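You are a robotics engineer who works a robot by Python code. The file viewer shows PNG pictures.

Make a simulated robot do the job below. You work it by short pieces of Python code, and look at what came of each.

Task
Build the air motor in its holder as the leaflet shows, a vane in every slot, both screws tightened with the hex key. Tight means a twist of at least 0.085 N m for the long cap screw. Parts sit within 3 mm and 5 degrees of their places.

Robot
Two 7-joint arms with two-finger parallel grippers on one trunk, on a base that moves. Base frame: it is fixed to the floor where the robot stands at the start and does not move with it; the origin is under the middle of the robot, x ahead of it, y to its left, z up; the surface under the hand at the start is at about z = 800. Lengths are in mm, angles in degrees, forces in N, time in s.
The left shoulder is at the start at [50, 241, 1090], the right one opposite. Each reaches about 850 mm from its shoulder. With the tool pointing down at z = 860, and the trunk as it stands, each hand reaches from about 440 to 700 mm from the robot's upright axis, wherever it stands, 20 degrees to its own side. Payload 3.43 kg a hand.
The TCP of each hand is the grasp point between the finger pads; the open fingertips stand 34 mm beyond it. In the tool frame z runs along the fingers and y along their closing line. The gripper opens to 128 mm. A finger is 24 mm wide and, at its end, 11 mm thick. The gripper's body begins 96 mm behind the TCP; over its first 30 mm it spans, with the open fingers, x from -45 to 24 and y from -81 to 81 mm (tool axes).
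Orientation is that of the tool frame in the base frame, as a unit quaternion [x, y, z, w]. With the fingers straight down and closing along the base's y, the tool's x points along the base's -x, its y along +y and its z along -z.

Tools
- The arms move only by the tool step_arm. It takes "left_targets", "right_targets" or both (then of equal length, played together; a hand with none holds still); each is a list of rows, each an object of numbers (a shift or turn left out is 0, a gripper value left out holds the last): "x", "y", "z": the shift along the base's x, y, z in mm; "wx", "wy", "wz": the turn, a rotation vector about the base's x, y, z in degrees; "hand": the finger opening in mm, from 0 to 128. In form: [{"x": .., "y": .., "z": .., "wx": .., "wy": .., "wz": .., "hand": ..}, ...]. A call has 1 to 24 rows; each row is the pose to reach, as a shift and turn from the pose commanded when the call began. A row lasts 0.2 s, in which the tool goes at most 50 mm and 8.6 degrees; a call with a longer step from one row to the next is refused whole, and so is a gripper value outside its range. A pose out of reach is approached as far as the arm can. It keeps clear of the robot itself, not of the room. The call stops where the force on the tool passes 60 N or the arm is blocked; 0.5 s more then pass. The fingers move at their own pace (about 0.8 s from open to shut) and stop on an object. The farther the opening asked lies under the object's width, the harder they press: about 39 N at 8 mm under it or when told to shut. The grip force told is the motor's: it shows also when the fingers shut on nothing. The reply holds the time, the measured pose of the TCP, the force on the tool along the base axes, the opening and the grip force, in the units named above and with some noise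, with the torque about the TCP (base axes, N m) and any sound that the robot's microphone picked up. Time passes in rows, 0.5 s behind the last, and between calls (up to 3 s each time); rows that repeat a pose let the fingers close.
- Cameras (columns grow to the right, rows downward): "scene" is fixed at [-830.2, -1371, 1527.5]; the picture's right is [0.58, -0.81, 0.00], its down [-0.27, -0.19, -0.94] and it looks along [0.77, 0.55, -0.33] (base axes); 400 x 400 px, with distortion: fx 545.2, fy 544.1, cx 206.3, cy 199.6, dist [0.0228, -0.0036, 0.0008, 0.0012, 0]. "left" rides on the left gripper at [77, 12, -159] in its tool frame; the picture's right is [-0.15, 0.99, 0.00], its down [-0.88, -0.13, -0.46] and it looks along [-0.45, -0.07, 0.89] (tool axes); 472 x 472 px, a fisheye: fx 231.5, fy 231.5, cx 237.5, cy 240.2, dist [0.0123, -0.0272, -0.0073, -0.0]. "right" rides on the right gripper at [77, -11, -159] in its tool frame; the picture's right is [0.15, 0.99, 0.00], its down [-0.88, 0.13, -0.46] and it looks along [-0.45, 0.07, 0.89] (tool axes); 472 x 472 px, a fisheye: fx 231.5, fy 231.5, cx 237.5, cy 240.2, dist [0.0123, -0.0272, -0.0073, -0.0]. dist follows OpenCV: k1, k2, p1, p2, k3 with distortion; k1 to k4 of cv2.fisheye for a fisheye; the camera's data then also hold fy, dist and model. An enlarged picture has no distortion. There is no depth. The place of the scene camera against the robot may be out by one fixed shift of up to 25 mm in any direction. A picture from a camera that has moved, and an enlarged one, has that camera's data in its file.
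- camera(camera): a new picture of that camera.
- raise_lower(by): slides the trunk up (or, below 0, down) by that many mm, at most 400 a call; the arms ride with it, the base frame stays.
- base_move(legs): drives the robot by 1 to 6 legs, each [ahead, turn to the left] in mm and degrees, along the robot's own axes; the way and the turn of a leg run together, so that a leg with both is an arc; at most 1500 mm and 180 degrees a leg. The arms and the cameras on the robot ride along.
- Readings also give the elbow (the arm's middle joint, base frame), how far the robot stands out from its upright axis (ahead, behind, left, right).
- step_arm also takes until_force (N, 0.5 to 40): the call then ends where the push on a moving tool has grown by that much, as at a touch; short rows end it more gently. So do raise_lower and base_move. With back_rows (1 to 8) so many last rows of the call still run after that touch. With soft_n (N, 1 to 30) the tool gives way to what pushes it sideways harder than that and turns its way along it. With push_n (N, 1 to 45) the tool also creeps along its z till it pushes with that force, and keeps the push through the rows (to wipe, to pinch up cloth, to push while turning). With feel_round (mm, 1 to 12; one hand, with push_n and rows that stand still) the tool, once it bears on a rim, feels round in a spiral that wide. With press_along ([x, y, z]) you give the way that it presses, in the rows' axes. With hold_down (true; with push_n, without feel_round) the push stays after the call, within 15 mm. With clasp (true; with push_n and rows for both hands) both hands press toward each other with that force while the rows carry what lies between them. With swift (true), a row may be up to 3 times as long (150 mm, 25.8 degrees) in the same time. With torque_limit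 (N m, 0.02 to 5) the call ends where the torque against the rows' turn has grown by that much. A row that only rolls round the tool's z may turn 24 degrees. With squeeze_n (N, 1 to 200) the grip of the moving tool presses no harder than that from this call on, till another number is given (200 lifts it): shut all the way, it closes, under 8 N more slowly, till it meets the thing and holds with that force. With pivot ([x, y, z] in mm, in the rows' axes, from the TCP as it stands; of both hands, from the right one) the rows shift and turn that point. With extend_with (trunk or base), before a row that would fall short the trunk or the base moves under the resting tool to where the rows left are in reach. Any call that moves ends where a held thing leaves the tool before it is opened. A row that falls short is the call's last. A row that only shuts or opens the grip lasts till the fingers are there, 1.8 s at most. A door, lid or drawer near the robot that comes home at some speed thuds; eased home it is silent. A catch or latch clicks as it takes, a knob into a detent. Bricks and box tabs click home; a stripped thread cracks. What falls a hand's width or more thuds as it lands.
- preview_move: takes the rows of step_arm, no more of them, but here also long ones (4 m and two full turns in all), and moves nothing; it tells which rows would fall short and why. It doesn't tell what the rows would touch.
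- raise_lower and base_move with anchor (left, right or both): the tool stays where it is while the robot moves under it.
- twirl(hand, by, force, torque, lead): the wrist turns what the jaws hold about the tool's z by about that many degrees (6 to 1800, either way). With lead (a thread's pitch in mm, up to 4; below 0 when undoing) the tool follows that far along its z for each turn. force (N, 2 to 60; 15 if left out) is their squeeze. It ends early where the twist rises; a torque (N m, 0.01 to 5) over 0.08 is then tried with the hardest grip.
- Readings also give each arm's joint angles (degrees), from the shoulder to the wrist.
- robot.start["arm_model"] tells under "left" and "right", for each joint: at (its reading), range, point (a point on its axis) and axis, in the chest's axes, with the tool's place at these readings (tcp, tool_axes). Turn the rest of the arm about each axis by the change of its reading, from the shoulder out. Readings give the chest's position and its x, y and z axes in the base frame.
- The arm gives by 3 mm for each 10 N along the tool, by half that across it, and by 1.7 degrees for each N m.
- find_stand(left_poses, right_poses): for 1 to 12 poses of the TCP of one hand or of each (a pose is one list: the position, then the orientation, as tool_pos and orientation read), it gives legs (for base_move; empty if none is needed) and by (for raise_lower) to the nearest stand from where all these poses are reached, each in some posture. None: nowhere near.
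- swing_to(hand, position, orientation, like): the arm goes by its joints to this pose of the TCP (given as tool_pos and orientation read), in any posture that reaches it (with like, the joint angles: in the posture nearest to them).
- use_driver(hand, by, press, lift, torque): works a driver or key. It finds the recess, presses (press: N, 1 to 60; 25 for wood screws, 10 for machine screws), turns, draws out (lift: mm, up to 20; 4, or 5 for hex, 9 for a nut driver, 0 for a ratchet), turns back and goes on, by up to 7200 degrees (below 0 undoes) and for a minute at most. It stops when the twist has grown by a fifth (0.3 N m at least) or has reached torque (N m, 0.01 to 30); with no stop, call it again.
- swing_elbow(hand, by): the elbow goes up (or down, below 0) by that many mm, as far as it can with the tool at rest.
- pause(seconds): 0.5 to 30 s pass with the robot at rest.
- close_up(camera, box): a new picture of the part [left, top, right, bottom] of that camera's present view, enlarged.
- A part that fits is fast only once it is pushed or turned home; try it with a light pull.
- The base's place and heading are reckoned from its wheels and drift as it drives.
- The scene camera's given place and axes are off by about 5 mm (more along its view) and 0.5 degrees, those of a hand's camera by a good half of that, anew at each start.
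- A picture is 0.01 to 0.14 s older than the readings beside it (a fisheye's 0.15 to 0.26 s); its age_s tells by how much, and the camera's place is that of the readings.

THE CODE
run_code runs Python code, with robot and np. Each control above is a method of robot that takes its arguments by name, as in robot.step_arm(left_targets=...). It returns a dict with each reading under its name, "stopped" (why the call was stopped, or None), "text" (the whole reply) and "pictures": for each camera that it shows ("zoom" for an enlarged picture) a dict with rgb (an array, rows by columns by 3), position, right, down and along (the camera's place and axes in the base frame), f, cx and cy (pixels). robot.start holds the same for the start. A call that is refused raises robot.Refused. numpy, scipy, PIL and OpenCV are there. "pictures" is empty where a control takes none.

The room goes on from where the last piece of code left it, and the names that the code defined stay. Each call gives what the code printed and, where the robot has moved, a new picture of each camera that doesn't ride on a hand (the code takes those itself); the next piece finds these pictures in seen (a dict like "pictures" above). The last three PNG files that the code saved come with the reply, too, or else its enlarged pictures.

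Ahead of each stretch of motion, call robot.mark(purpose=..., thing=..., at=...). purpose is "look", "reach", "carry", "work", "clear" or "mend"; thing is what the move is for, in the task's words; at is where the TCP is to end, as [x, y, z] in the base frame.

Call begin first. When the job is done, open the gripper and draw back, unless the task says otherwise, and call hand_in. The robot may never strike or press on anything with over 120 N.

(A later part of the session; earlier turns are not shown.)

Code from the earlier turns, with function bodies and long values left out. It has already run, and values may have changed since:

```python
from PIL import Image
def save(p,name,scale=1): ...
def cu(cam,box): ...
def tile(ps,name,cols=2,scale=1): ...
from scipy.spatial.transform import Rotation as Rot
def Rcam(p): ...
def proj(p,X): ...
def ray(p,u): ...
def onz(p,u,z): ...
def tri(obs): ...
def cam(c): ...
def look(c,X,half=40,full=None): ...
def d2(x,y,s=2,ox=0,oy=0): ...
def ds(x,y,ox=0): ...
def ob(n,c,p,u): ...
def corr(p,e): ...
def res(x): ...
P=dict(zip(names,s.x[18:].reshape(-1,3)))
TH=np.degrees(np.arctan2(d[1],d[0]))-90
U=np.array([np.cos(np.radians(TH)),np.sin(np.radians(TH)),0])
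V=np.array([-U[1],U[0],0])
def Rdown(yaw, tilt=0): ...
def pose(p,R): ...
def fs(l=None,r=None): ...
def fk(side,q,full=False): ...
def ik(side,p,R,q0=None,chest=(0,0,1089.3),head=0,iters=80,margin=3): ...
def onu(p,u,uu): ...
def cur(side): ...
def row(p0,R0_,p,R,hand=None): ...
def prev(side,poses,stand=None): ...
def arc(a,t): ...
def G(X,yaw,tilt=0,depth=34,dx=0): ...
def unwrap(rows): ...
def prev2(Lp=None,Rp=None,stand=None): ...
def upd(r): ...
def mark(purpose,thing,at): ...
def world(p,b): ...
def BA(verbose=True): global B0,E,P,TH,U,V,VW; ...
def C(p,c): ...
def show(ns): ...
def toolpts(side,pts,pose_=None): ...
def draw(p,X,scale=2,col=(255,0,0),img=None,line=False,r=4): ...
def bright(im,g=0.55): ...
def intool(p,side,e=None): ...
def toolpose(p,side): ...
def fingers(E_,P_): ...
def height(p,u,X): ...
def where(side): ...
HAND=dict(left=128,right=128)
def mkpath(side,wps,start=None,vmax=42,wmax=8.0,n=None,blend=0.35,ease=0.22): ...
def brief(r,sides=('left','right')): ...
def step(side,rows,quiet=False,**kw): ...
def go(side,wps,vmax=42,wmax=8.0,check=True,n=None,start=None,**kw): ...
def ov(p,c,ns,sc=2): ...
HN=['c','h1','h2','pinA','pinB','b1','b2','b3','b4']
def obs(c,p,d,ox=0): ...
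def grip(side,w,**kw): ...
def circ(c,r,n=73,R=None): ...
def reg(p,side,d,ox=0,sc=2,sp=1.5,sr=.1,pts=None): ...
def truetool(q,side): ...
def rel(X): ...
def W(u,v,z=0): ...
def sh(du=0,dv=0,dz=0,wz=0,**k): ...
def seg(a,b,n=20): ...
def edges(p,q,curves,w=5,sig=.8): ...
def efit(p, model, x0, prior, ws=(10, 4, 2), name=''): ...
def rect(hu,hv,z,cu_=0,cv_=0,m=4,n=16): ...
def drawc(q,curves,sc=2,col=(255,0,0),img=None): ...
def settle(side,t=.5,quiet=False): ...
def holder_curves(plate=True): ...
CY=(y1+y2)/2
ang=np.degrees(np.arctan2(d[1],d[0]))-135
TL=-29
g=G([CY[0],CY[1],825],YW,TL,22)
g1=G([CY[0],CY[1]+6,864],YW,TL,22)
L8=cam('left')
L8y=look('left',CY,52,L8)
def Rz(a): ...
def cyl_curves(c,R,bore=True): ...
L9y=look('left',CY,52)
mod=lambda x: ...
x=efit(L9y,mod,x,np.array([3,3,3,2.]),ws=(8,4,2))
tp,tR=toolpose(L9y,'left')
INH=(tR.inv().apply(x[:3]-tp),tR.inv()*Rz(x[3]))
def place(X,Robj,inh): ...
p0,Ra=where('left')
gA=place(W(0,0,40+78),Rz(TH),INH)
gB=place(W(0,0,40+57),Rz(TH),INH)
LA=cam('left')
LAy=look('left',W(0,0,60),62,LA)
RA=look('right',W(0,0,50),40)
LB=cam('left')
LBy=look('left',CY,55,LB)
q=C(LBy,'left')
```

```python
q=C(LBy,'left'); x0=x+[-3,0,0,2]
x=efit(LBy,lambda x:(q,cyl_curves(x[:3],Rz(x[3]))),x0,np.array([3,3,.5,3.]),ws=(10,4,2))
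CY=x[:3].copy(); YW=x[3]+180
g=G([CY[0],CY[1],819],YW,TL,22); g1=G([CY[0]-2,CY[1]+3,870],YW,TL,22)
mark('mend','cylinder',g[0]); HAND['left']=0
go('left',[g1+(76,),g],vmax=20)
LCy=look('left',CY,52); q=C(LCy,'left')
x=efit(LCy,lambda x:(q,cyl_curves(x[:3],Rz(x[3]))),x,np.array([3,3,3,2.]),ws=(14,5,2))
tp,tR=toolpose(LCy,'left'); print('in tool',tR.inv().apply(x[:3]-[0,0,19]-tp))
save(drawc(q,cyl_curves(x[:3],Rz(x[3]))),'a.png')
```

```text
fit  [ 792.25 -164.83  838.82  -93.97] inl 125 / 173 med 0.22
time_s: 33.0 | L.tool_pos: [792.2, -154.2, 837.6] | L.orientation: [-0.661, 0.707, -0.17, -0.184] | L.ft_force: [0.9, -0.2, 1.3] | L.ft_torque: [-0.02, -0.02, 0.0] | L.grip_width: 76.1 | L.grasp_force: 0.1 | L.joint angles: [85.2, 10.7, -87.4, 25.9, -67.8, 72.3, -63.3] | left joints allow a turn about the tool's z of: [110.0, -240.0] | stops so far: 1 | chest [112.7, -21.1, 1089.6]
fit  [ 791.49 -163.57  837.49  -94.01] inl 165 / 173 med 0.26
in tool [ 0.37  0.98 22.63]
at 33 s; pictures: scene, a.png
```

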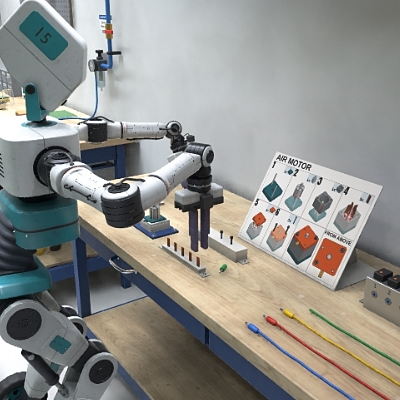

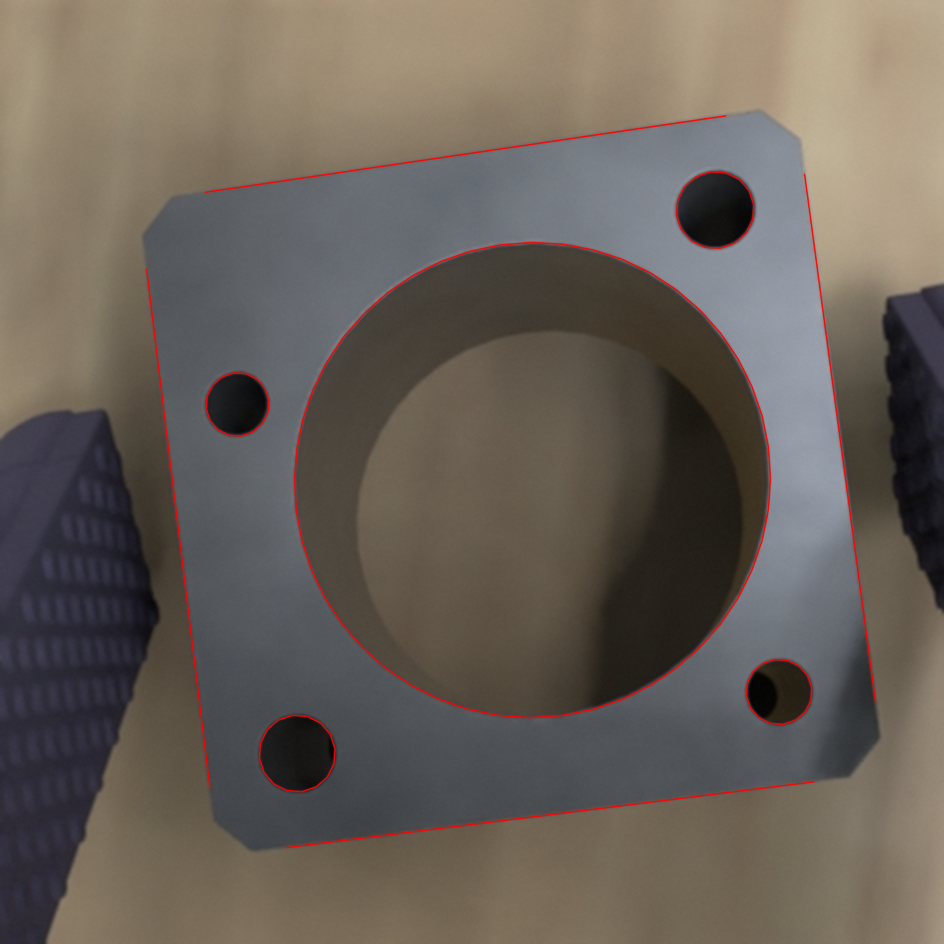

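```python
grip('left',0)
def inhand_cyl(inh,half=52,bore=True,side='left',h=40):
    p=look(side,toolpts(side,[inh[0]])[0],half); q=intool(p,side)
    def obj(x): return inh[0]+x[:3],inh[1]*Rot.from_rotvec(np.radians(x[3:]))
    def mod(x):
        c,R=obj(x); return q,cyl_curves(c,R,bore)+([circ(c+R.apply([0,-2.2,-h]),20.65,49,R)] if bore else [])
    x=efit(p,mod,np.zeros(6),np.array([3,1,3,.5,3,.5]),ws=(12,5,2),name='inhand')
    return obj(x),drawc(*mod(x)),p
tp,tR=where('left'); INH=(tR.inv().apply(x[:3]-tp)*[1,0,1],tR.inv()*Rz(x[3]))
INH,im1,_=inhand_cyl(INH); print(INH[0])
mark('carry','cylinder',tp+[0,0,6])
step('left',[dict(z=z) for z in (.7,2,4,6,6,6)])
INH2,im2,_=inhand_cyl(INH); print(INH2[0])
tile([im1,im2],'a.png')
```

```text
time_s: 34.2 | L.tool_pos: [792.3, -154.0, 837.3] | L.orientation: [-0.662, 0.707, -0.169, -0.182] | L.ft_force: [0.3, 0.1, -0.3] | L.mean force: [-0.2, 0.08, 0.24] | L.ft_torque: [-0.1, -0.01, 0.05] | L.grip_width: 58.2 | L.grasp_force: 39.7 | L.joint angles: [85.2, 10.7, -87.5, 25.9, -67.9, 72.3, -63.2] | left joints allow a turn about the tool's z of: [110.0, -240.0] | stops so far: 1 | chest [112.8, -21.0, 1089.6]
fit inhand [ 2.09 -0.07  0.1   0.07  0.04  0.07] inl 193 / 222 med 0.29
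[10.14 -0.07  5.02]
time_s: 35.5 | L.tool_pos: [793.3, -154.3, 841.2] | L.orientation: [-0.661, 0.708, -0.168, -0.182] | L.ft_force: [-0.6, -0.2, -5.0] | L.mean force: [0.02, -0.12, -5.87] | L.ft_torque: [0.02, 0.02, -0.01] | L.grip_width: 58.2 | L.grasp_force: 38.7 | L.joint angles: [85.7, 10.6, -87.5, 25.8, -67.9, 72.8, -63.0] | left joints allow a turn about the tool's z of: [110.0, -240.0] | stops so far: 1 | chest [113.5, -21.6, 1087.9]
fit inhand [-0.    0.02 -0.06 -0.01  0.    0.01] inl 192 / 222 med 0.25
[10.14 -0.06  4.96]
at 36 s; pictures: scene, a.png
```

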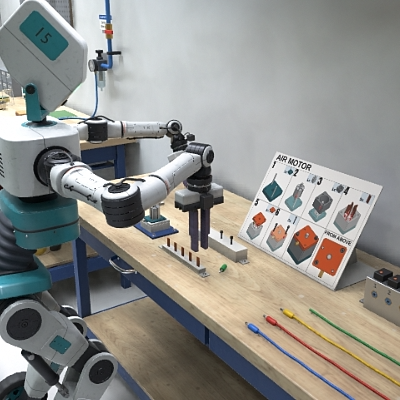

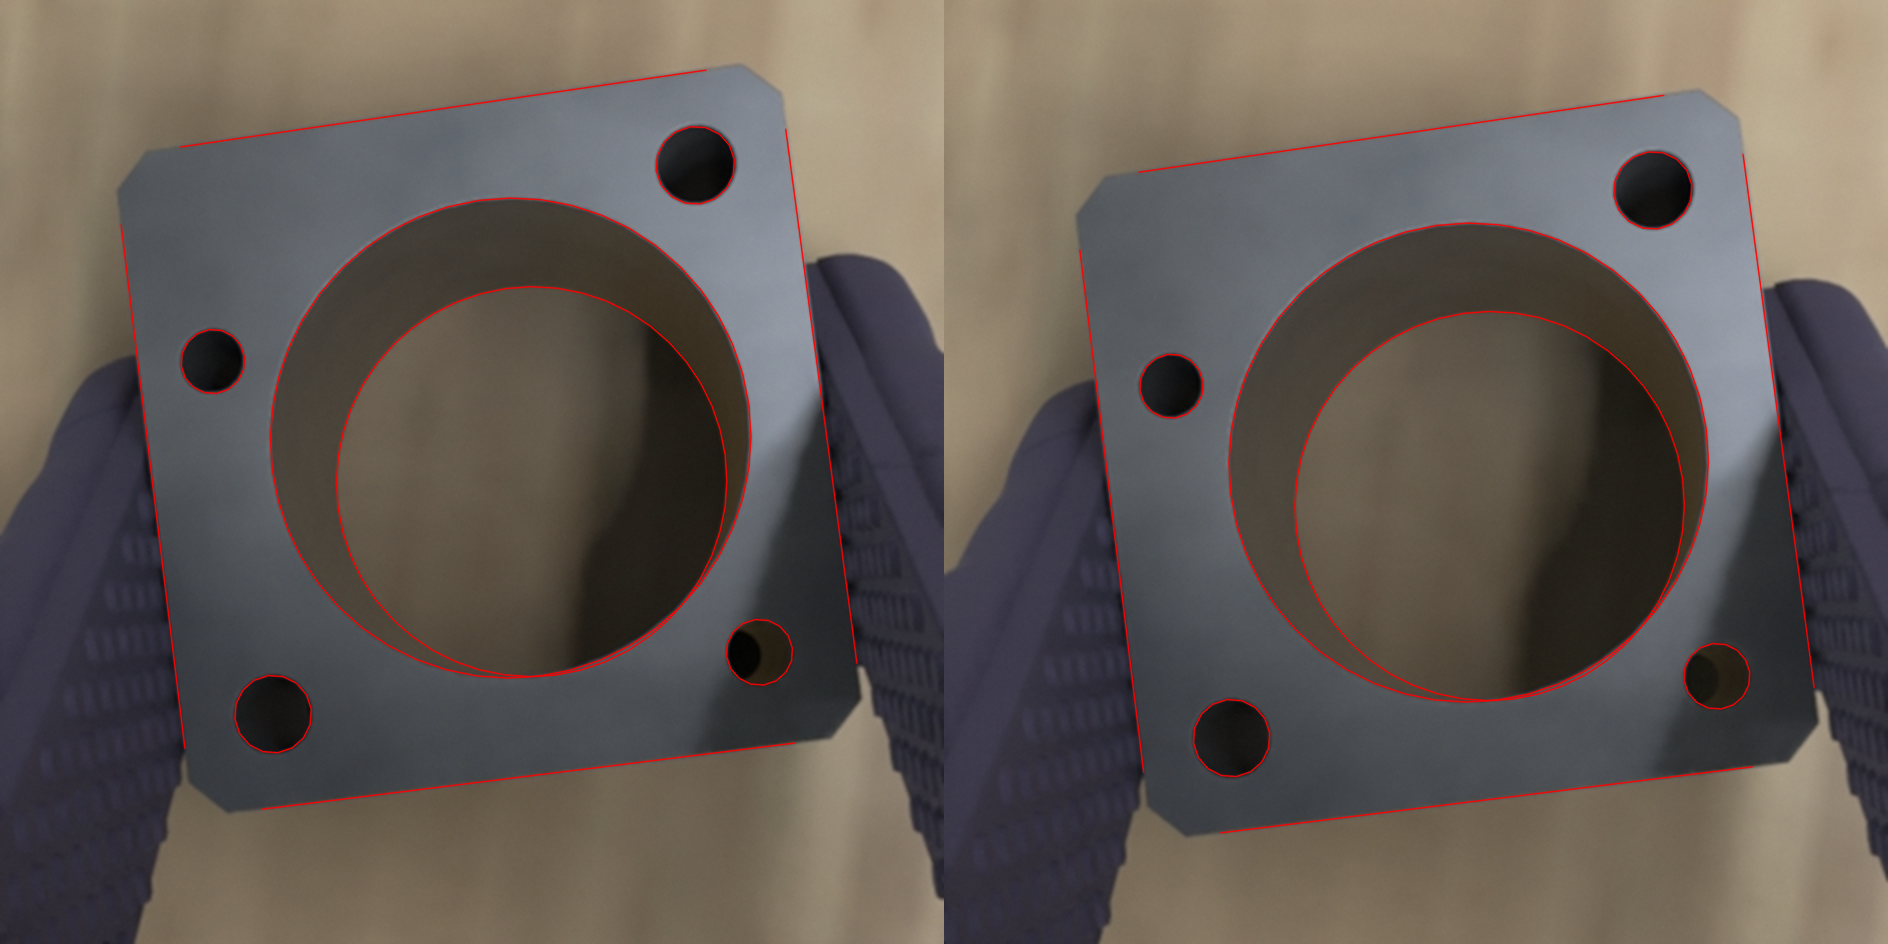

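```python
INH=INH2
p0,Ra=where('left')
gM=place(W(95,60,40+5),Rz(TH),INH); gB=place(W(0,0,40+57),Rz(TH),INH)
mark('carry','cylinder',gB[0])
go('left',[(p0+(gM[0]-p0)*[.03,.03,.15],Ra),gM],vmax=13,wmax=4,n=24)
INH2,im2,_=inhand_cyl(INH); print(INH2[0])
tile([im2,np.array(Image.fromarray(cam('left')['rgb']).resize((944,944)))],'a.png')
```

```text
time_s: 40.6 | L.tool_pos: [542.8, -222.8, 885.3] | L.orientation: [0.955, -0.162, 0.245, 0.042] | L.ft_force: [-0.3, -1.1, -5.2] | L.ft_torque: [0.0, 0.07, 0.03] | L.grip_width: 58.2 | L.grasp_force: 38.2 | L.joint angles: [104.1, 5.4, -102.9, 101.2, -107.5, 79.6, 99.9] | left joints allow a turn about the tool's z of: [270.0, -100.0] | stops so far: 1 | chest [113.2, -21.8, 1087.5]
fit inhand [-0.01 -0.01 -0.18 -0.09  0.09  0.02] inl 195 / 222 med 0.31
[10.12 -0.07  4.78]
at 41 s; pictures: scene, a.png
```

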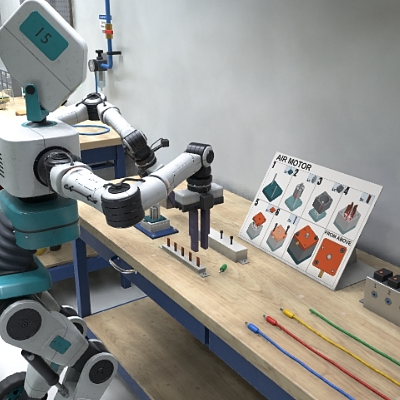

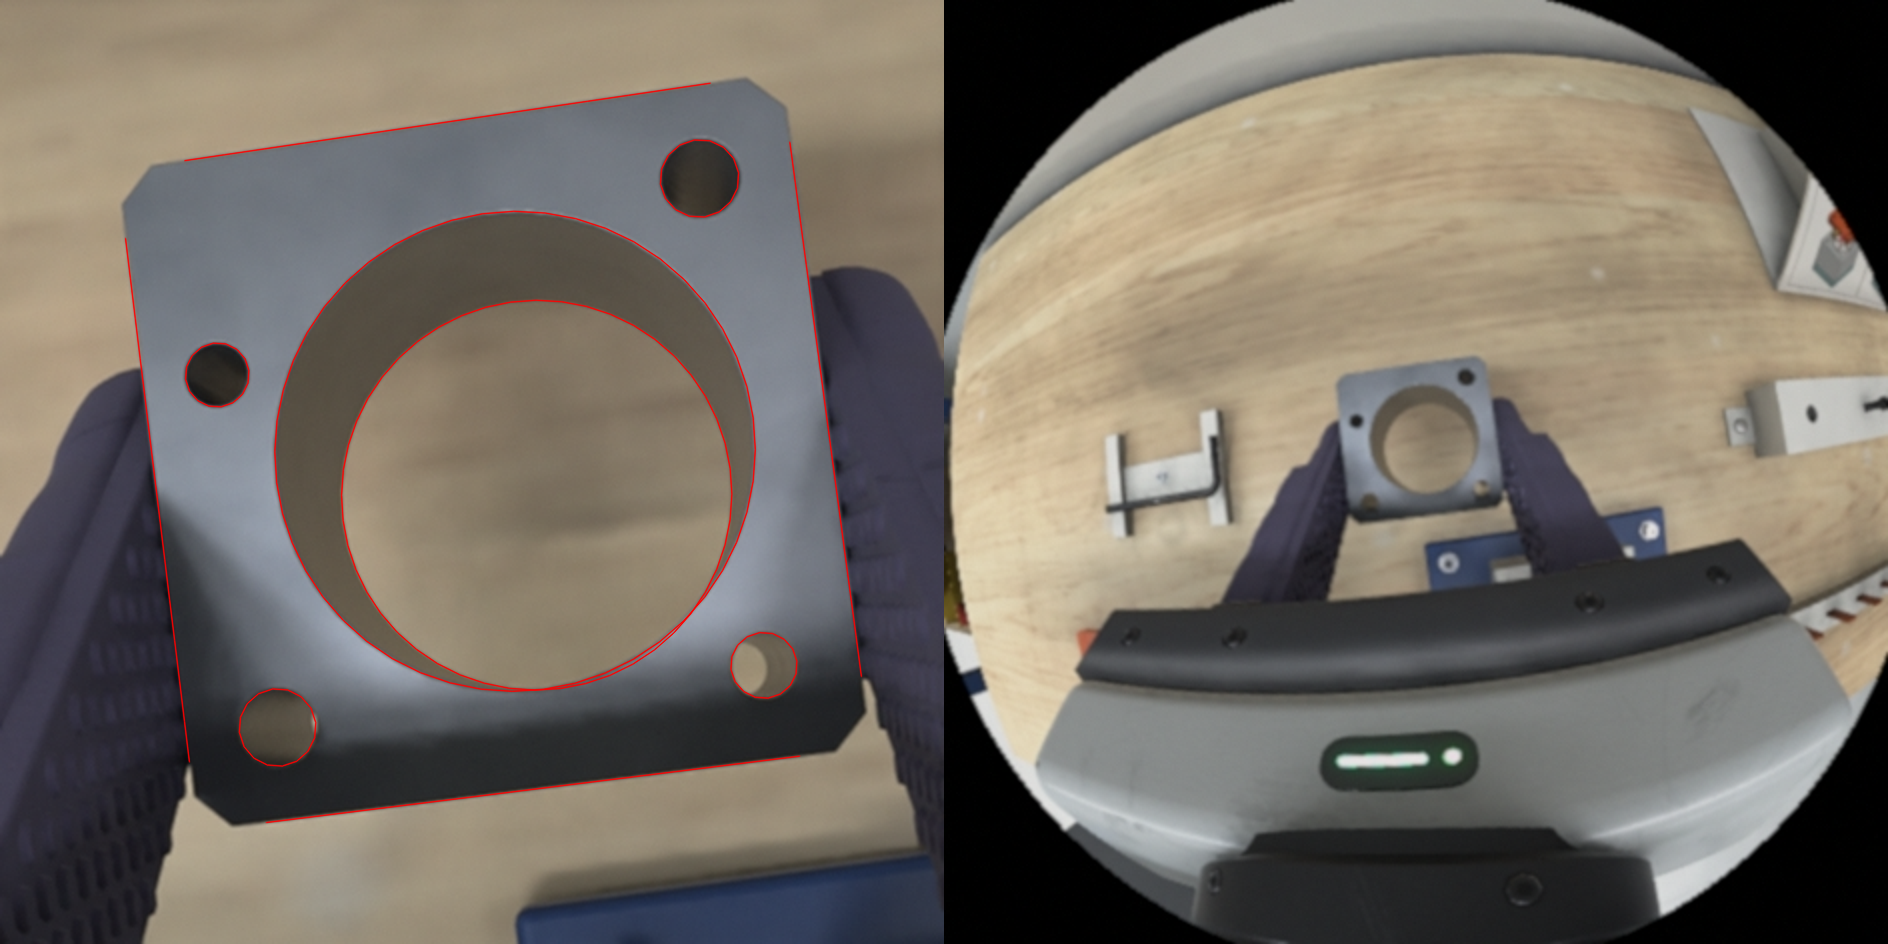

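```python
INH=INH2
wp=[place(W(u,v,40+z),Rz(TH),INH) for u,v,z in [(62,40,73),(4,2,73),(0,0,58)]]
mark('carry','cylinder',wp[-1][0])
go('left',wp,vmax=10,wmax=4)
settle('left')
INH2,im2,_=inhand_cyl(INH); print(INH2[0])
LD=look('left',W(0,0,60),72)
zp=-35.1
def plate_curves(): return rect(49.15,69.6,zp,.3,.1,m=6)
def reg_holder(p,side,curves,ws=(10,4,2)):
    q0=C(p,side); x=efit(p,lambda x:(corr(q0,x),curves),np.zeros(6),np.array([2,2,2,.15,.15,.15]),ws=ws,name='holder'); return corr(q0,x)
HC2=holder_curves(False)+plate_curves()
im=drawc(C(LD,'left'),HC2+[circ(W(0,0,40),18),circ(W(0,0,60),4)]); im=draw(C(LD,'left'),[P[n] for n in HN],img=im)
tile([im,im2],'a.png')
```

```text
time_s: 45.0 | L.tool_pos: [431.5, -246.9, 937.2] | L.orientation: [0.955, -0.159, 0.248, 0.041] | L.ft_force: [0.0, 0.7, -6.1] | L.ft_torque: [0.0, 0.08, -0.03] | L.grip_width: 58.2 | L.grasp_force: 38.7 | L.joint angles: [111.2, -7.5, -94.7, 103.5, -98.3, 88.9, 112.5] | left joints allow a turn about the tool's z of: [280.0, -60.0] | stops so far: 1 | chest [113.2, -21.7, 1087.7]
time_s: 45.5 | L.tool_pos: [431.6, -246.8, 937.2] | L.orientation: [0.955, -0.16, 0.248, 0.041] | L.ft_force: [0.3, 0.1, -6.4] | L.mean force: [0.21, -0.24, -5.95] | L.ft_torque: [0.01, 0.08, -0.02] | L.grip_width: 58.2 | L.grasp_force: 39.4 | L.joint angles: [111.2, -7.4, -94.7, 103.5, -98.3, 88.9, 112.4] | stops so far: 1 | chest [113.2, -21.7, 1087.7]
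fit inhand [ 0.06 -0.03  0.02 -0.08  0.15 -0.02] inl 190 / 222 med 0.26
[10.19 -0.1   4.8 ]
at 45 s; pictures: scene, a.png
```

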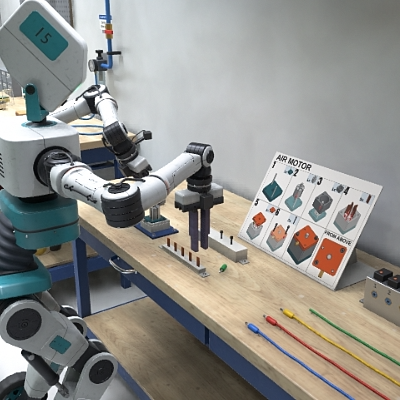

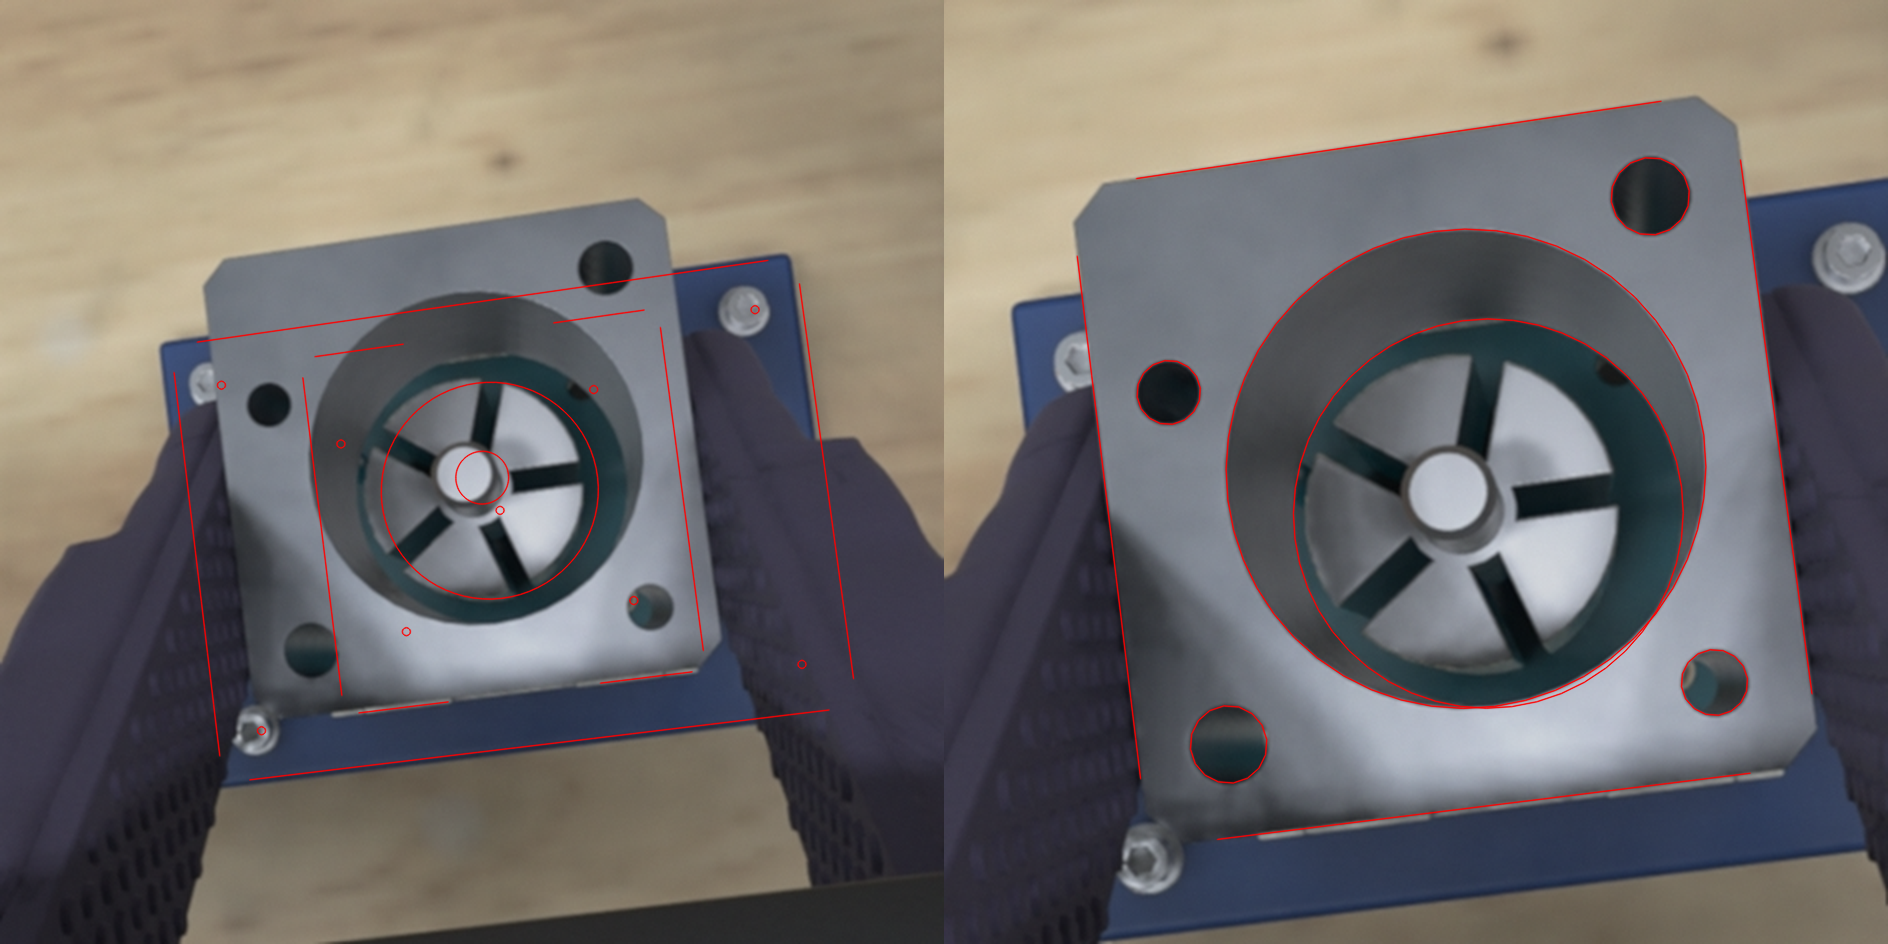

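```python
LDy=_; INH=INH2
P['rtop']=W(0,0,59.7); P['rface']=W(0,0,39.8)
q=reg(LDy,'left',dict(b3=(1853,250),b4=(1078,357),b2=(1141,860),rtop=(1448,490),rface=(1461,513)),ox=944,sp=2.5,sr=.15)
def rotor_curves(a0,du=0,dv=0,z=39.8,hw=2.1,r0=6.2,r=18,top=True):
    cv_=[]
    for k in range(5):
        a=np.radians(a0+72*k); e=np.array([np.cos(a),np.sin(a)]); t=np.array([-e[1],e[0]]); o=np.array([du,dv])
        for s in (-1,1): cv_.append(seg(W(*(o+e*(r0+1.2)+s*hw*t),z),W(*(o+e*(r-1.2)+s*hw*t),z),8))
        b=a+np.radians(np.linspace(12,60,9)); cv_.append(np.array([W(du+r*np.cos(bb),dv+r*np.sin(bb),z) for bb in b]))
    if top: cv_.append(circ(W(du,dv,59.7),4,17))
    return cv_
def objpose(q,side,inh):
    tp,tR=truetool(q,side); c=tp+tR.apply(inh[0]); R=tR*inh[1]; return c,R,tp
def report(q,side,inh,h):
    c,R,tp=objpose(q,side,inh); e=np.degrees((Rz(-TH)*R).as_rotvec())
    A=rel(c+R.apply([-21,-21,-h])); B=rel(c+R.apply([10,22.45,-h]))
    print('top',rel(c),'bottom',rel(c+R.apply([0,0,-h])),'rot uvz',e,'\n A-pin',A-rel(P['pinA']),'B-pin',B-rel(P['pinB'])); return c,R,tp
c,R,tp=report(q,'left',INH,40)
xr=efit(LDy,lambda x:(q,rotor_curves(x[0],x[1],x[2],hw=x[3],r=x[4])),np.array([54,0,0,2.1,18]),np.array([5,1,1,.5,.5]),ws=(5,3,2))
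im=drawc(q,rotor_curves(*xr[:3],hw=xr[3],r=xr[4])+plate_curves()+[circ(P['pinA']-[0,0,1],2.5)]); save(im,'a.png')
```

```text
reg [ 3.1   0.17  2.83 -0.04 -0.12  0.03] res 1.502888319583633
top [-2.32 -1.44 96.05] bottom [-2.28 -1.28 56.05] rot uvz [ 0.23 -0.05  0.01] 
 A-pin [-2.08 -1.43  8.19] B-pin [-2.14 -1.32  8.39]
fit  [54.36  0.    0.15  1.91 17.82] inl 136 / 142 med 0.18
at 45 s; pictures: a.png
```

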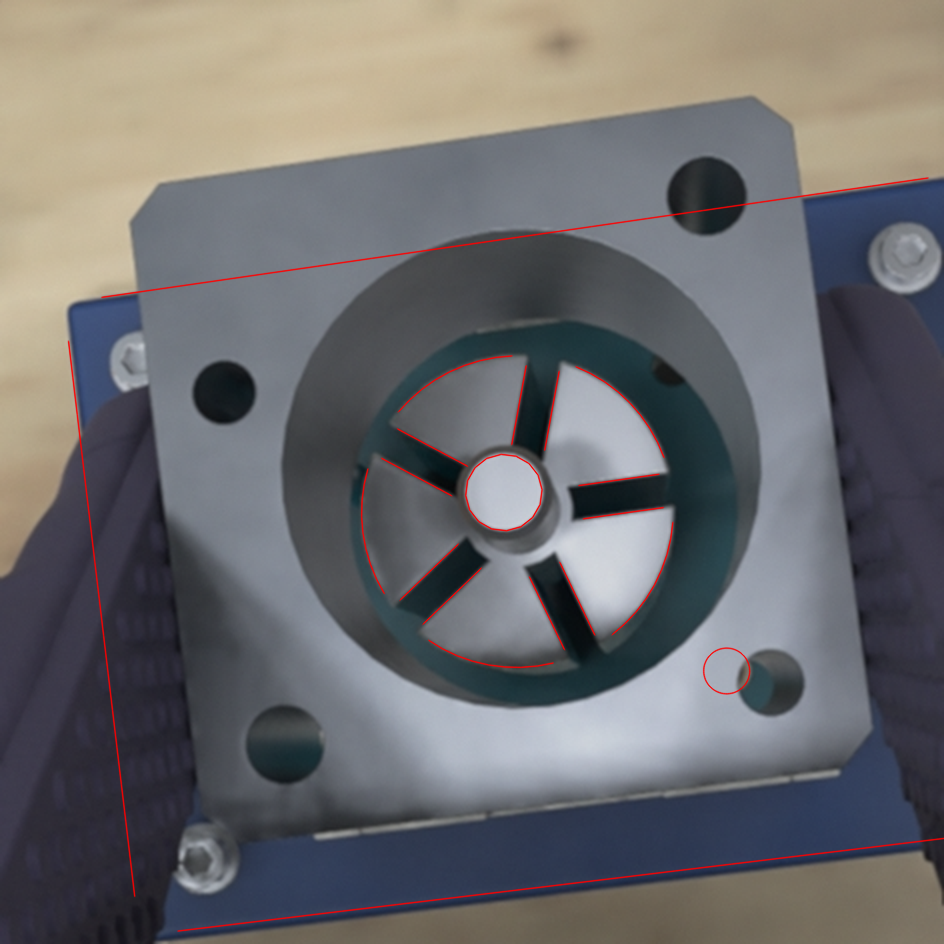

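```python
mark('carry','cylinder',tp+2.15*U+1.45*V-[0,0,56])
step('left',[sh(1.4,1,-1.5),sh(2.15,1.45,-3.5)],quiet=True); settle('left')
LE=look('left',toolpts('left',[INH[0]])[0],52)
e0=np.array([3.1,.17,2.83,-.04,-.12,.03]); q0=corr(C(LE,'left'),e0)
RC=rotor_curves(54.36,0,.15,hw=1.91,r=17.82)+plate_curves()
x=efit(LE,lambda x:(corr(q0,x),RC),np.zeros(6),np.array([.7,.7,.7,.05,.05,.05]),ws=(6,3,2)); q=corr(q0,x)
c,R,tp=report(q,'left',INH,40)
save(drawc(q,RC+[circ(P['pinA']-[0,0,1],2.5)]+cyl_curves(c,R)),'a.png')
```

```text
time_s: 46.7 | L.tool_pos: [433.6, -247.3, 933.5] | L.orientation: [0.955, -0.16, 0.248, 0.041] | L.ft_force: [-0.1, 0.0, -6.1] | L.mean force: [-0.07, -0.36, -5.68] | L.ft_torque: [0.0, 0.06, 0.02] | L.grip_width: 58.2 | L.grasp_force: 39.0 | L.joint angles: [110.9, -7.2, -95.2, 103.6, -98.7, 88.5, 112.4] | stops so far: 1 | chest [113.2, -21.7, 1087.7]
fit  [ 0.22  0.74  0.22  0.03 -0.   -0.02] inl 150 / 206 med 0.18
top [-0.25 -0.17 92.41] bottom [-0.14 -0.06 52.41] rot uvz [ 0.16 -0.15 -0.02] 
 A-pin [ 0.05 -0.19  4.54] B-pin [ 0.01 -0.11  4.74]
at 47 s; pictures: scene, a.png
```

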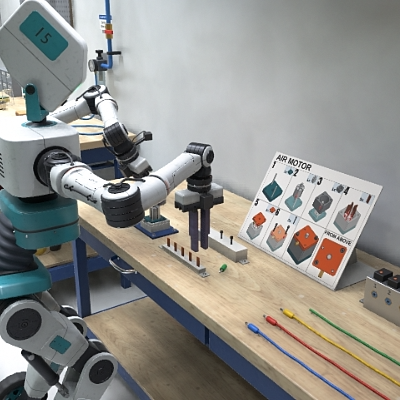

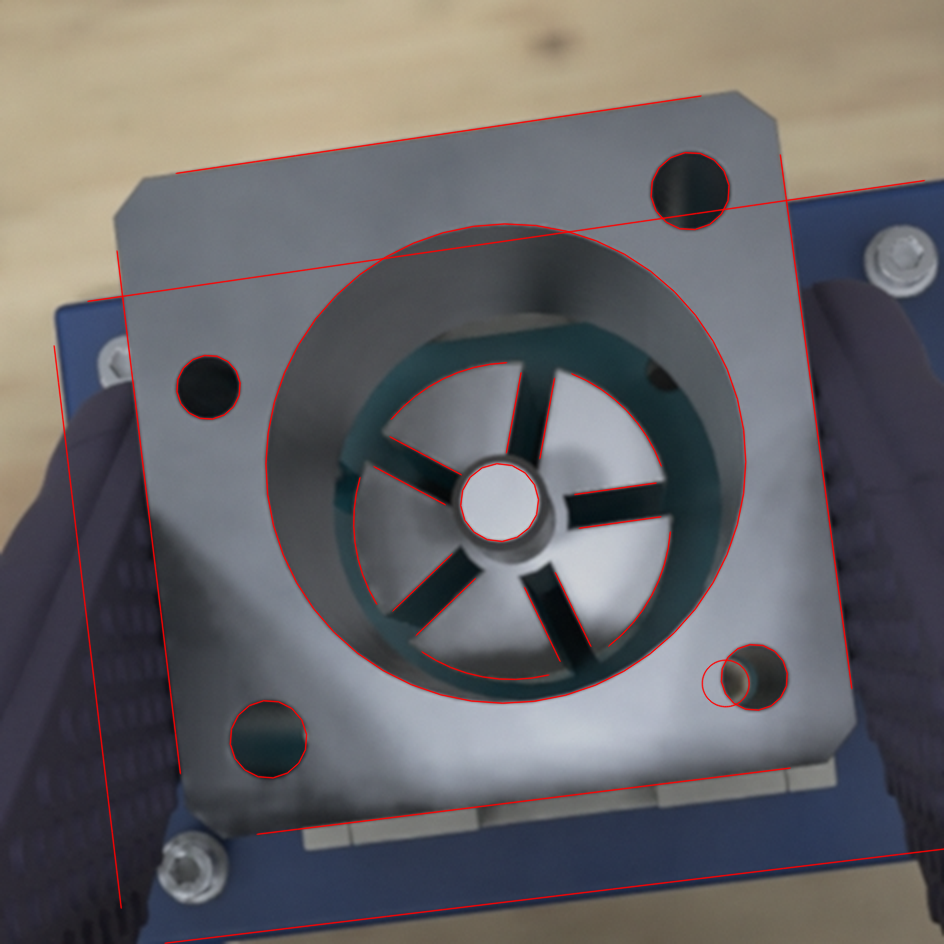

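```python
mark('carry','cylinder',tp-[0,0,53])
zs=[-2,-4,-6,-8,-10,-12,-14,-17,-21,-26,-31,-36,-41,-46,-50,-52.5,-54.5,-56]
r=step('left',[sh(0,.25,z) for z in zs],until_force=11)
LF=look('left',toolpts('left',[INH[0]])[0],70); q0=corr(C(LF,'left'),e0)
print(rel(truetool(q0,'left')[0]))
INH2,im2,_=inhand_cyl(INH)
c,R,tp=report(q0,'left',INH2,40)
tile([drawc(q0,holder_curves(False)),im2],'a.png'); save(cu('scene',[132,190,182,240]),'b.png',2.3)
```

```text
time_s: 50.4 | L.tool_pos: [433.6, -246.0, 880.2] | L.orientation: [0.955, -0.16, 0.248, 0.041] | L.ft_force: [-0.4, 0.1, 2.7] | L.ft_torque: [0.08, 0.16, 0.0] | L.grip_width: 58.2 | L.grasp_force: 39.6 | L.joint angles: [106.1, -8.7, -101.3, 104.4, -104.6, 85.0, 116.1] | left joints allow a turn about the tool's z of: [290.0, -70.0] | stops so far: 1 | chest [112.2, -20.2, 1090.3]
[-10.66  -1.11  39.03]
fit inhand [-0.09  0.02  0.19  0.25 -0.41  0.06] inl 147 / 222 med 0.28
top [ 0.6  -1.05 39.58] bottom [ 0.85 -0.82 -0.42] rot uvz [ 0.33 -0.37 -0.01] 
 A-pin [  1.05  -0.95 -48.44] B-pin [  1.01  -0.86 -47.98]
at 50 s; pictures: scene, a.png, b.png
```

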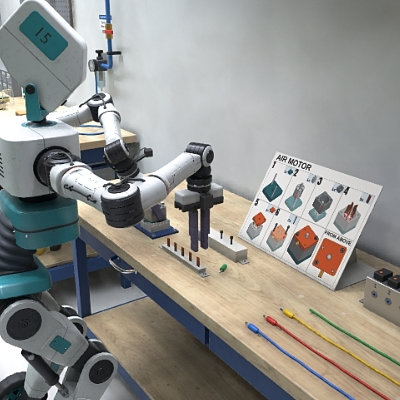

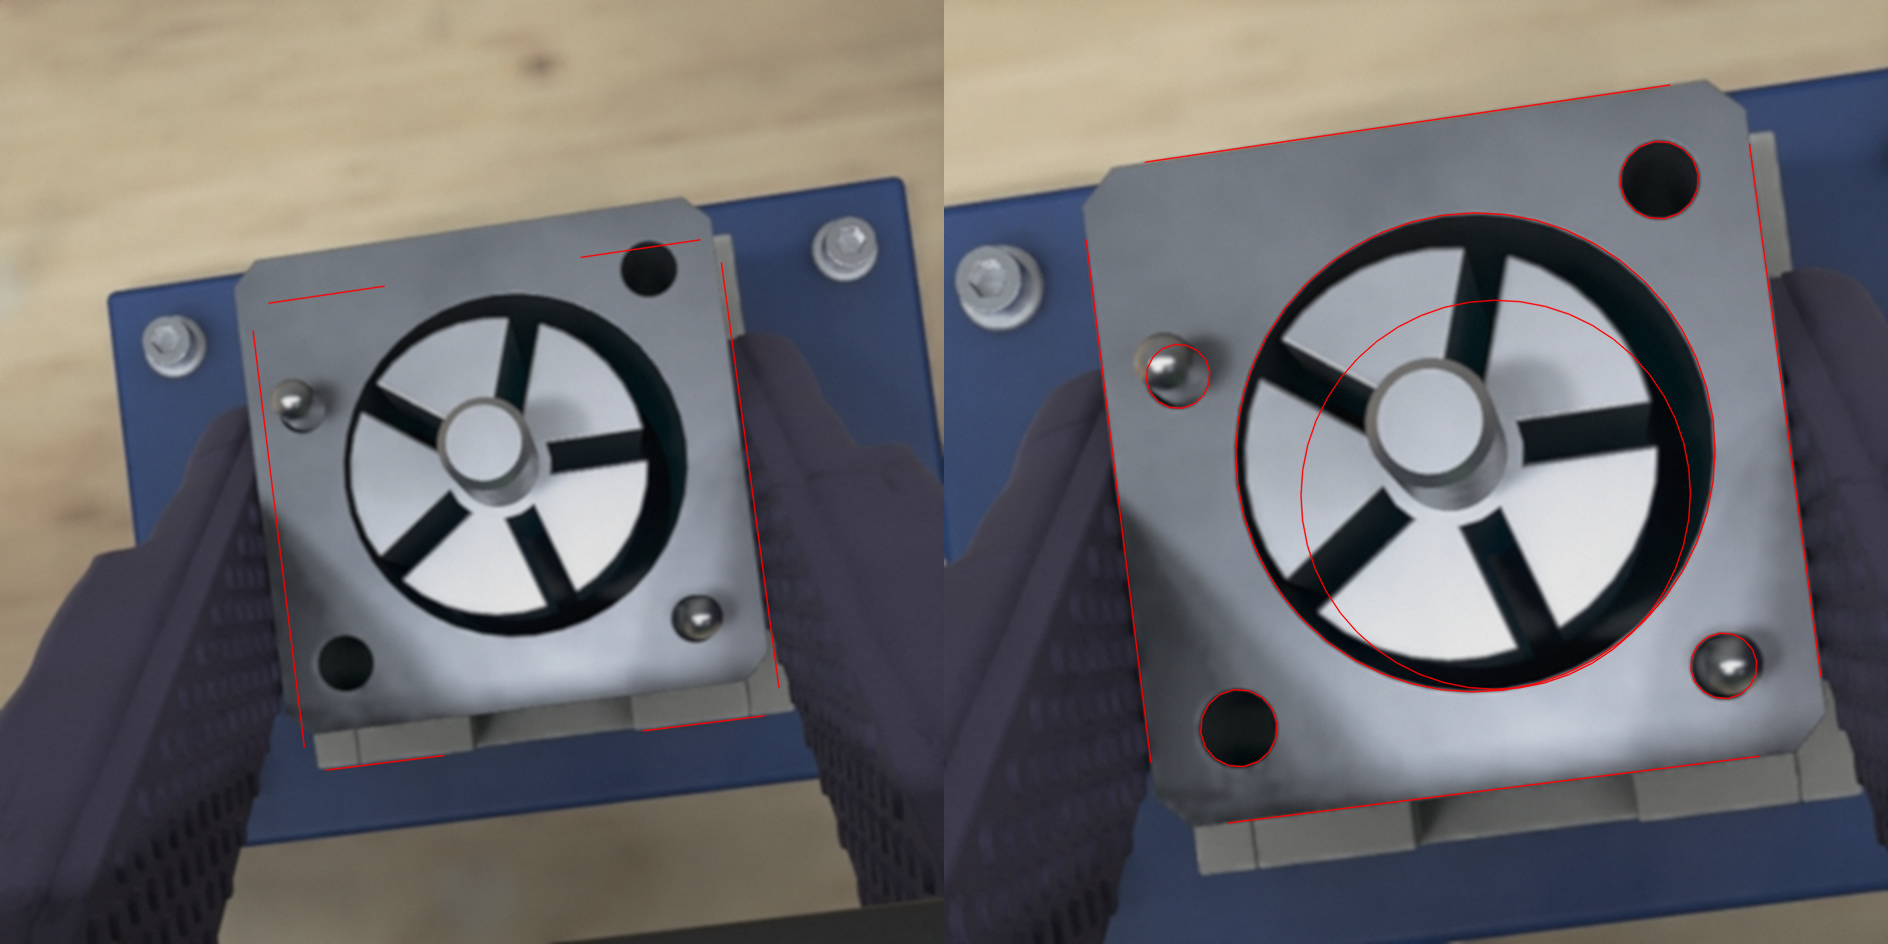

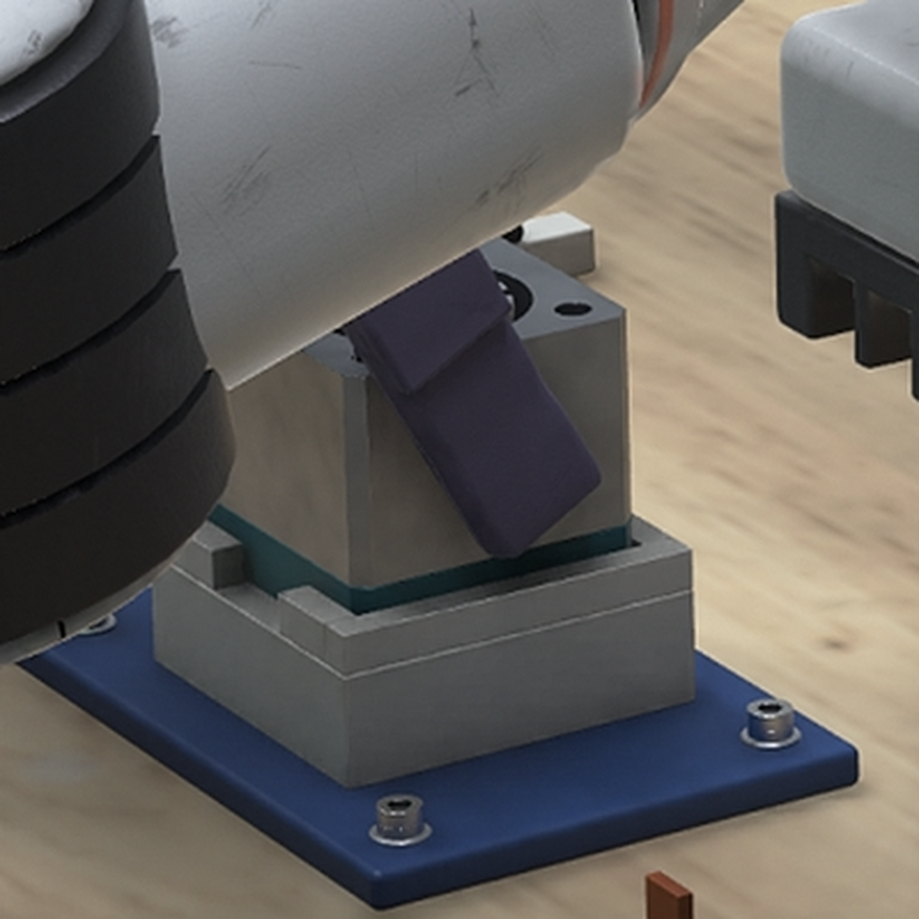

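```python
p0,Ra=where('left')
mark('clear','cylinder',p0+[0,0,85])
grip('left',76,quiet=True)
g=(W(-16,245,105),Rdown(TH+180))
mark('reach','cover',g[0])
go('left',[(p0+[0,0,85],Ra),g],vmax=36)
settle('left',quiet=True)
LG=cam('left'); LGh=look('left',W(0,0,40),30,LG); LGc=look('left',P['cc'],42,LG)
R8v=look('right',P['v5']+15*V,45)
tile([LGh,LGc],'a.png',2,2); tile([LG,R8v],'b.png',2,2)
```

```text
time_s: 54.7 | L.tool_pos: [508.7, -14.0, 939.6] | L.orientation: [0.987, -0.164, 0.002, 0.002] | L.ft_force: [0.8, -0.3, -1.0] | L.ft_torque: [0.0, -0.04, 0.02] | L.grip_width: 75.9 | L.grasp_force: 0.1 | L.joint angles: [103.9, 41.8, -88.5, 119.2, -75.8, 94.0, 79.5] | left joints allow a turn about the tool's z of: [250.0, -90.0] | stops so far: 1 | chest [112.4, -20.3, 1090.6]
at 55 s; pictures: scene, a.png, b.png
```

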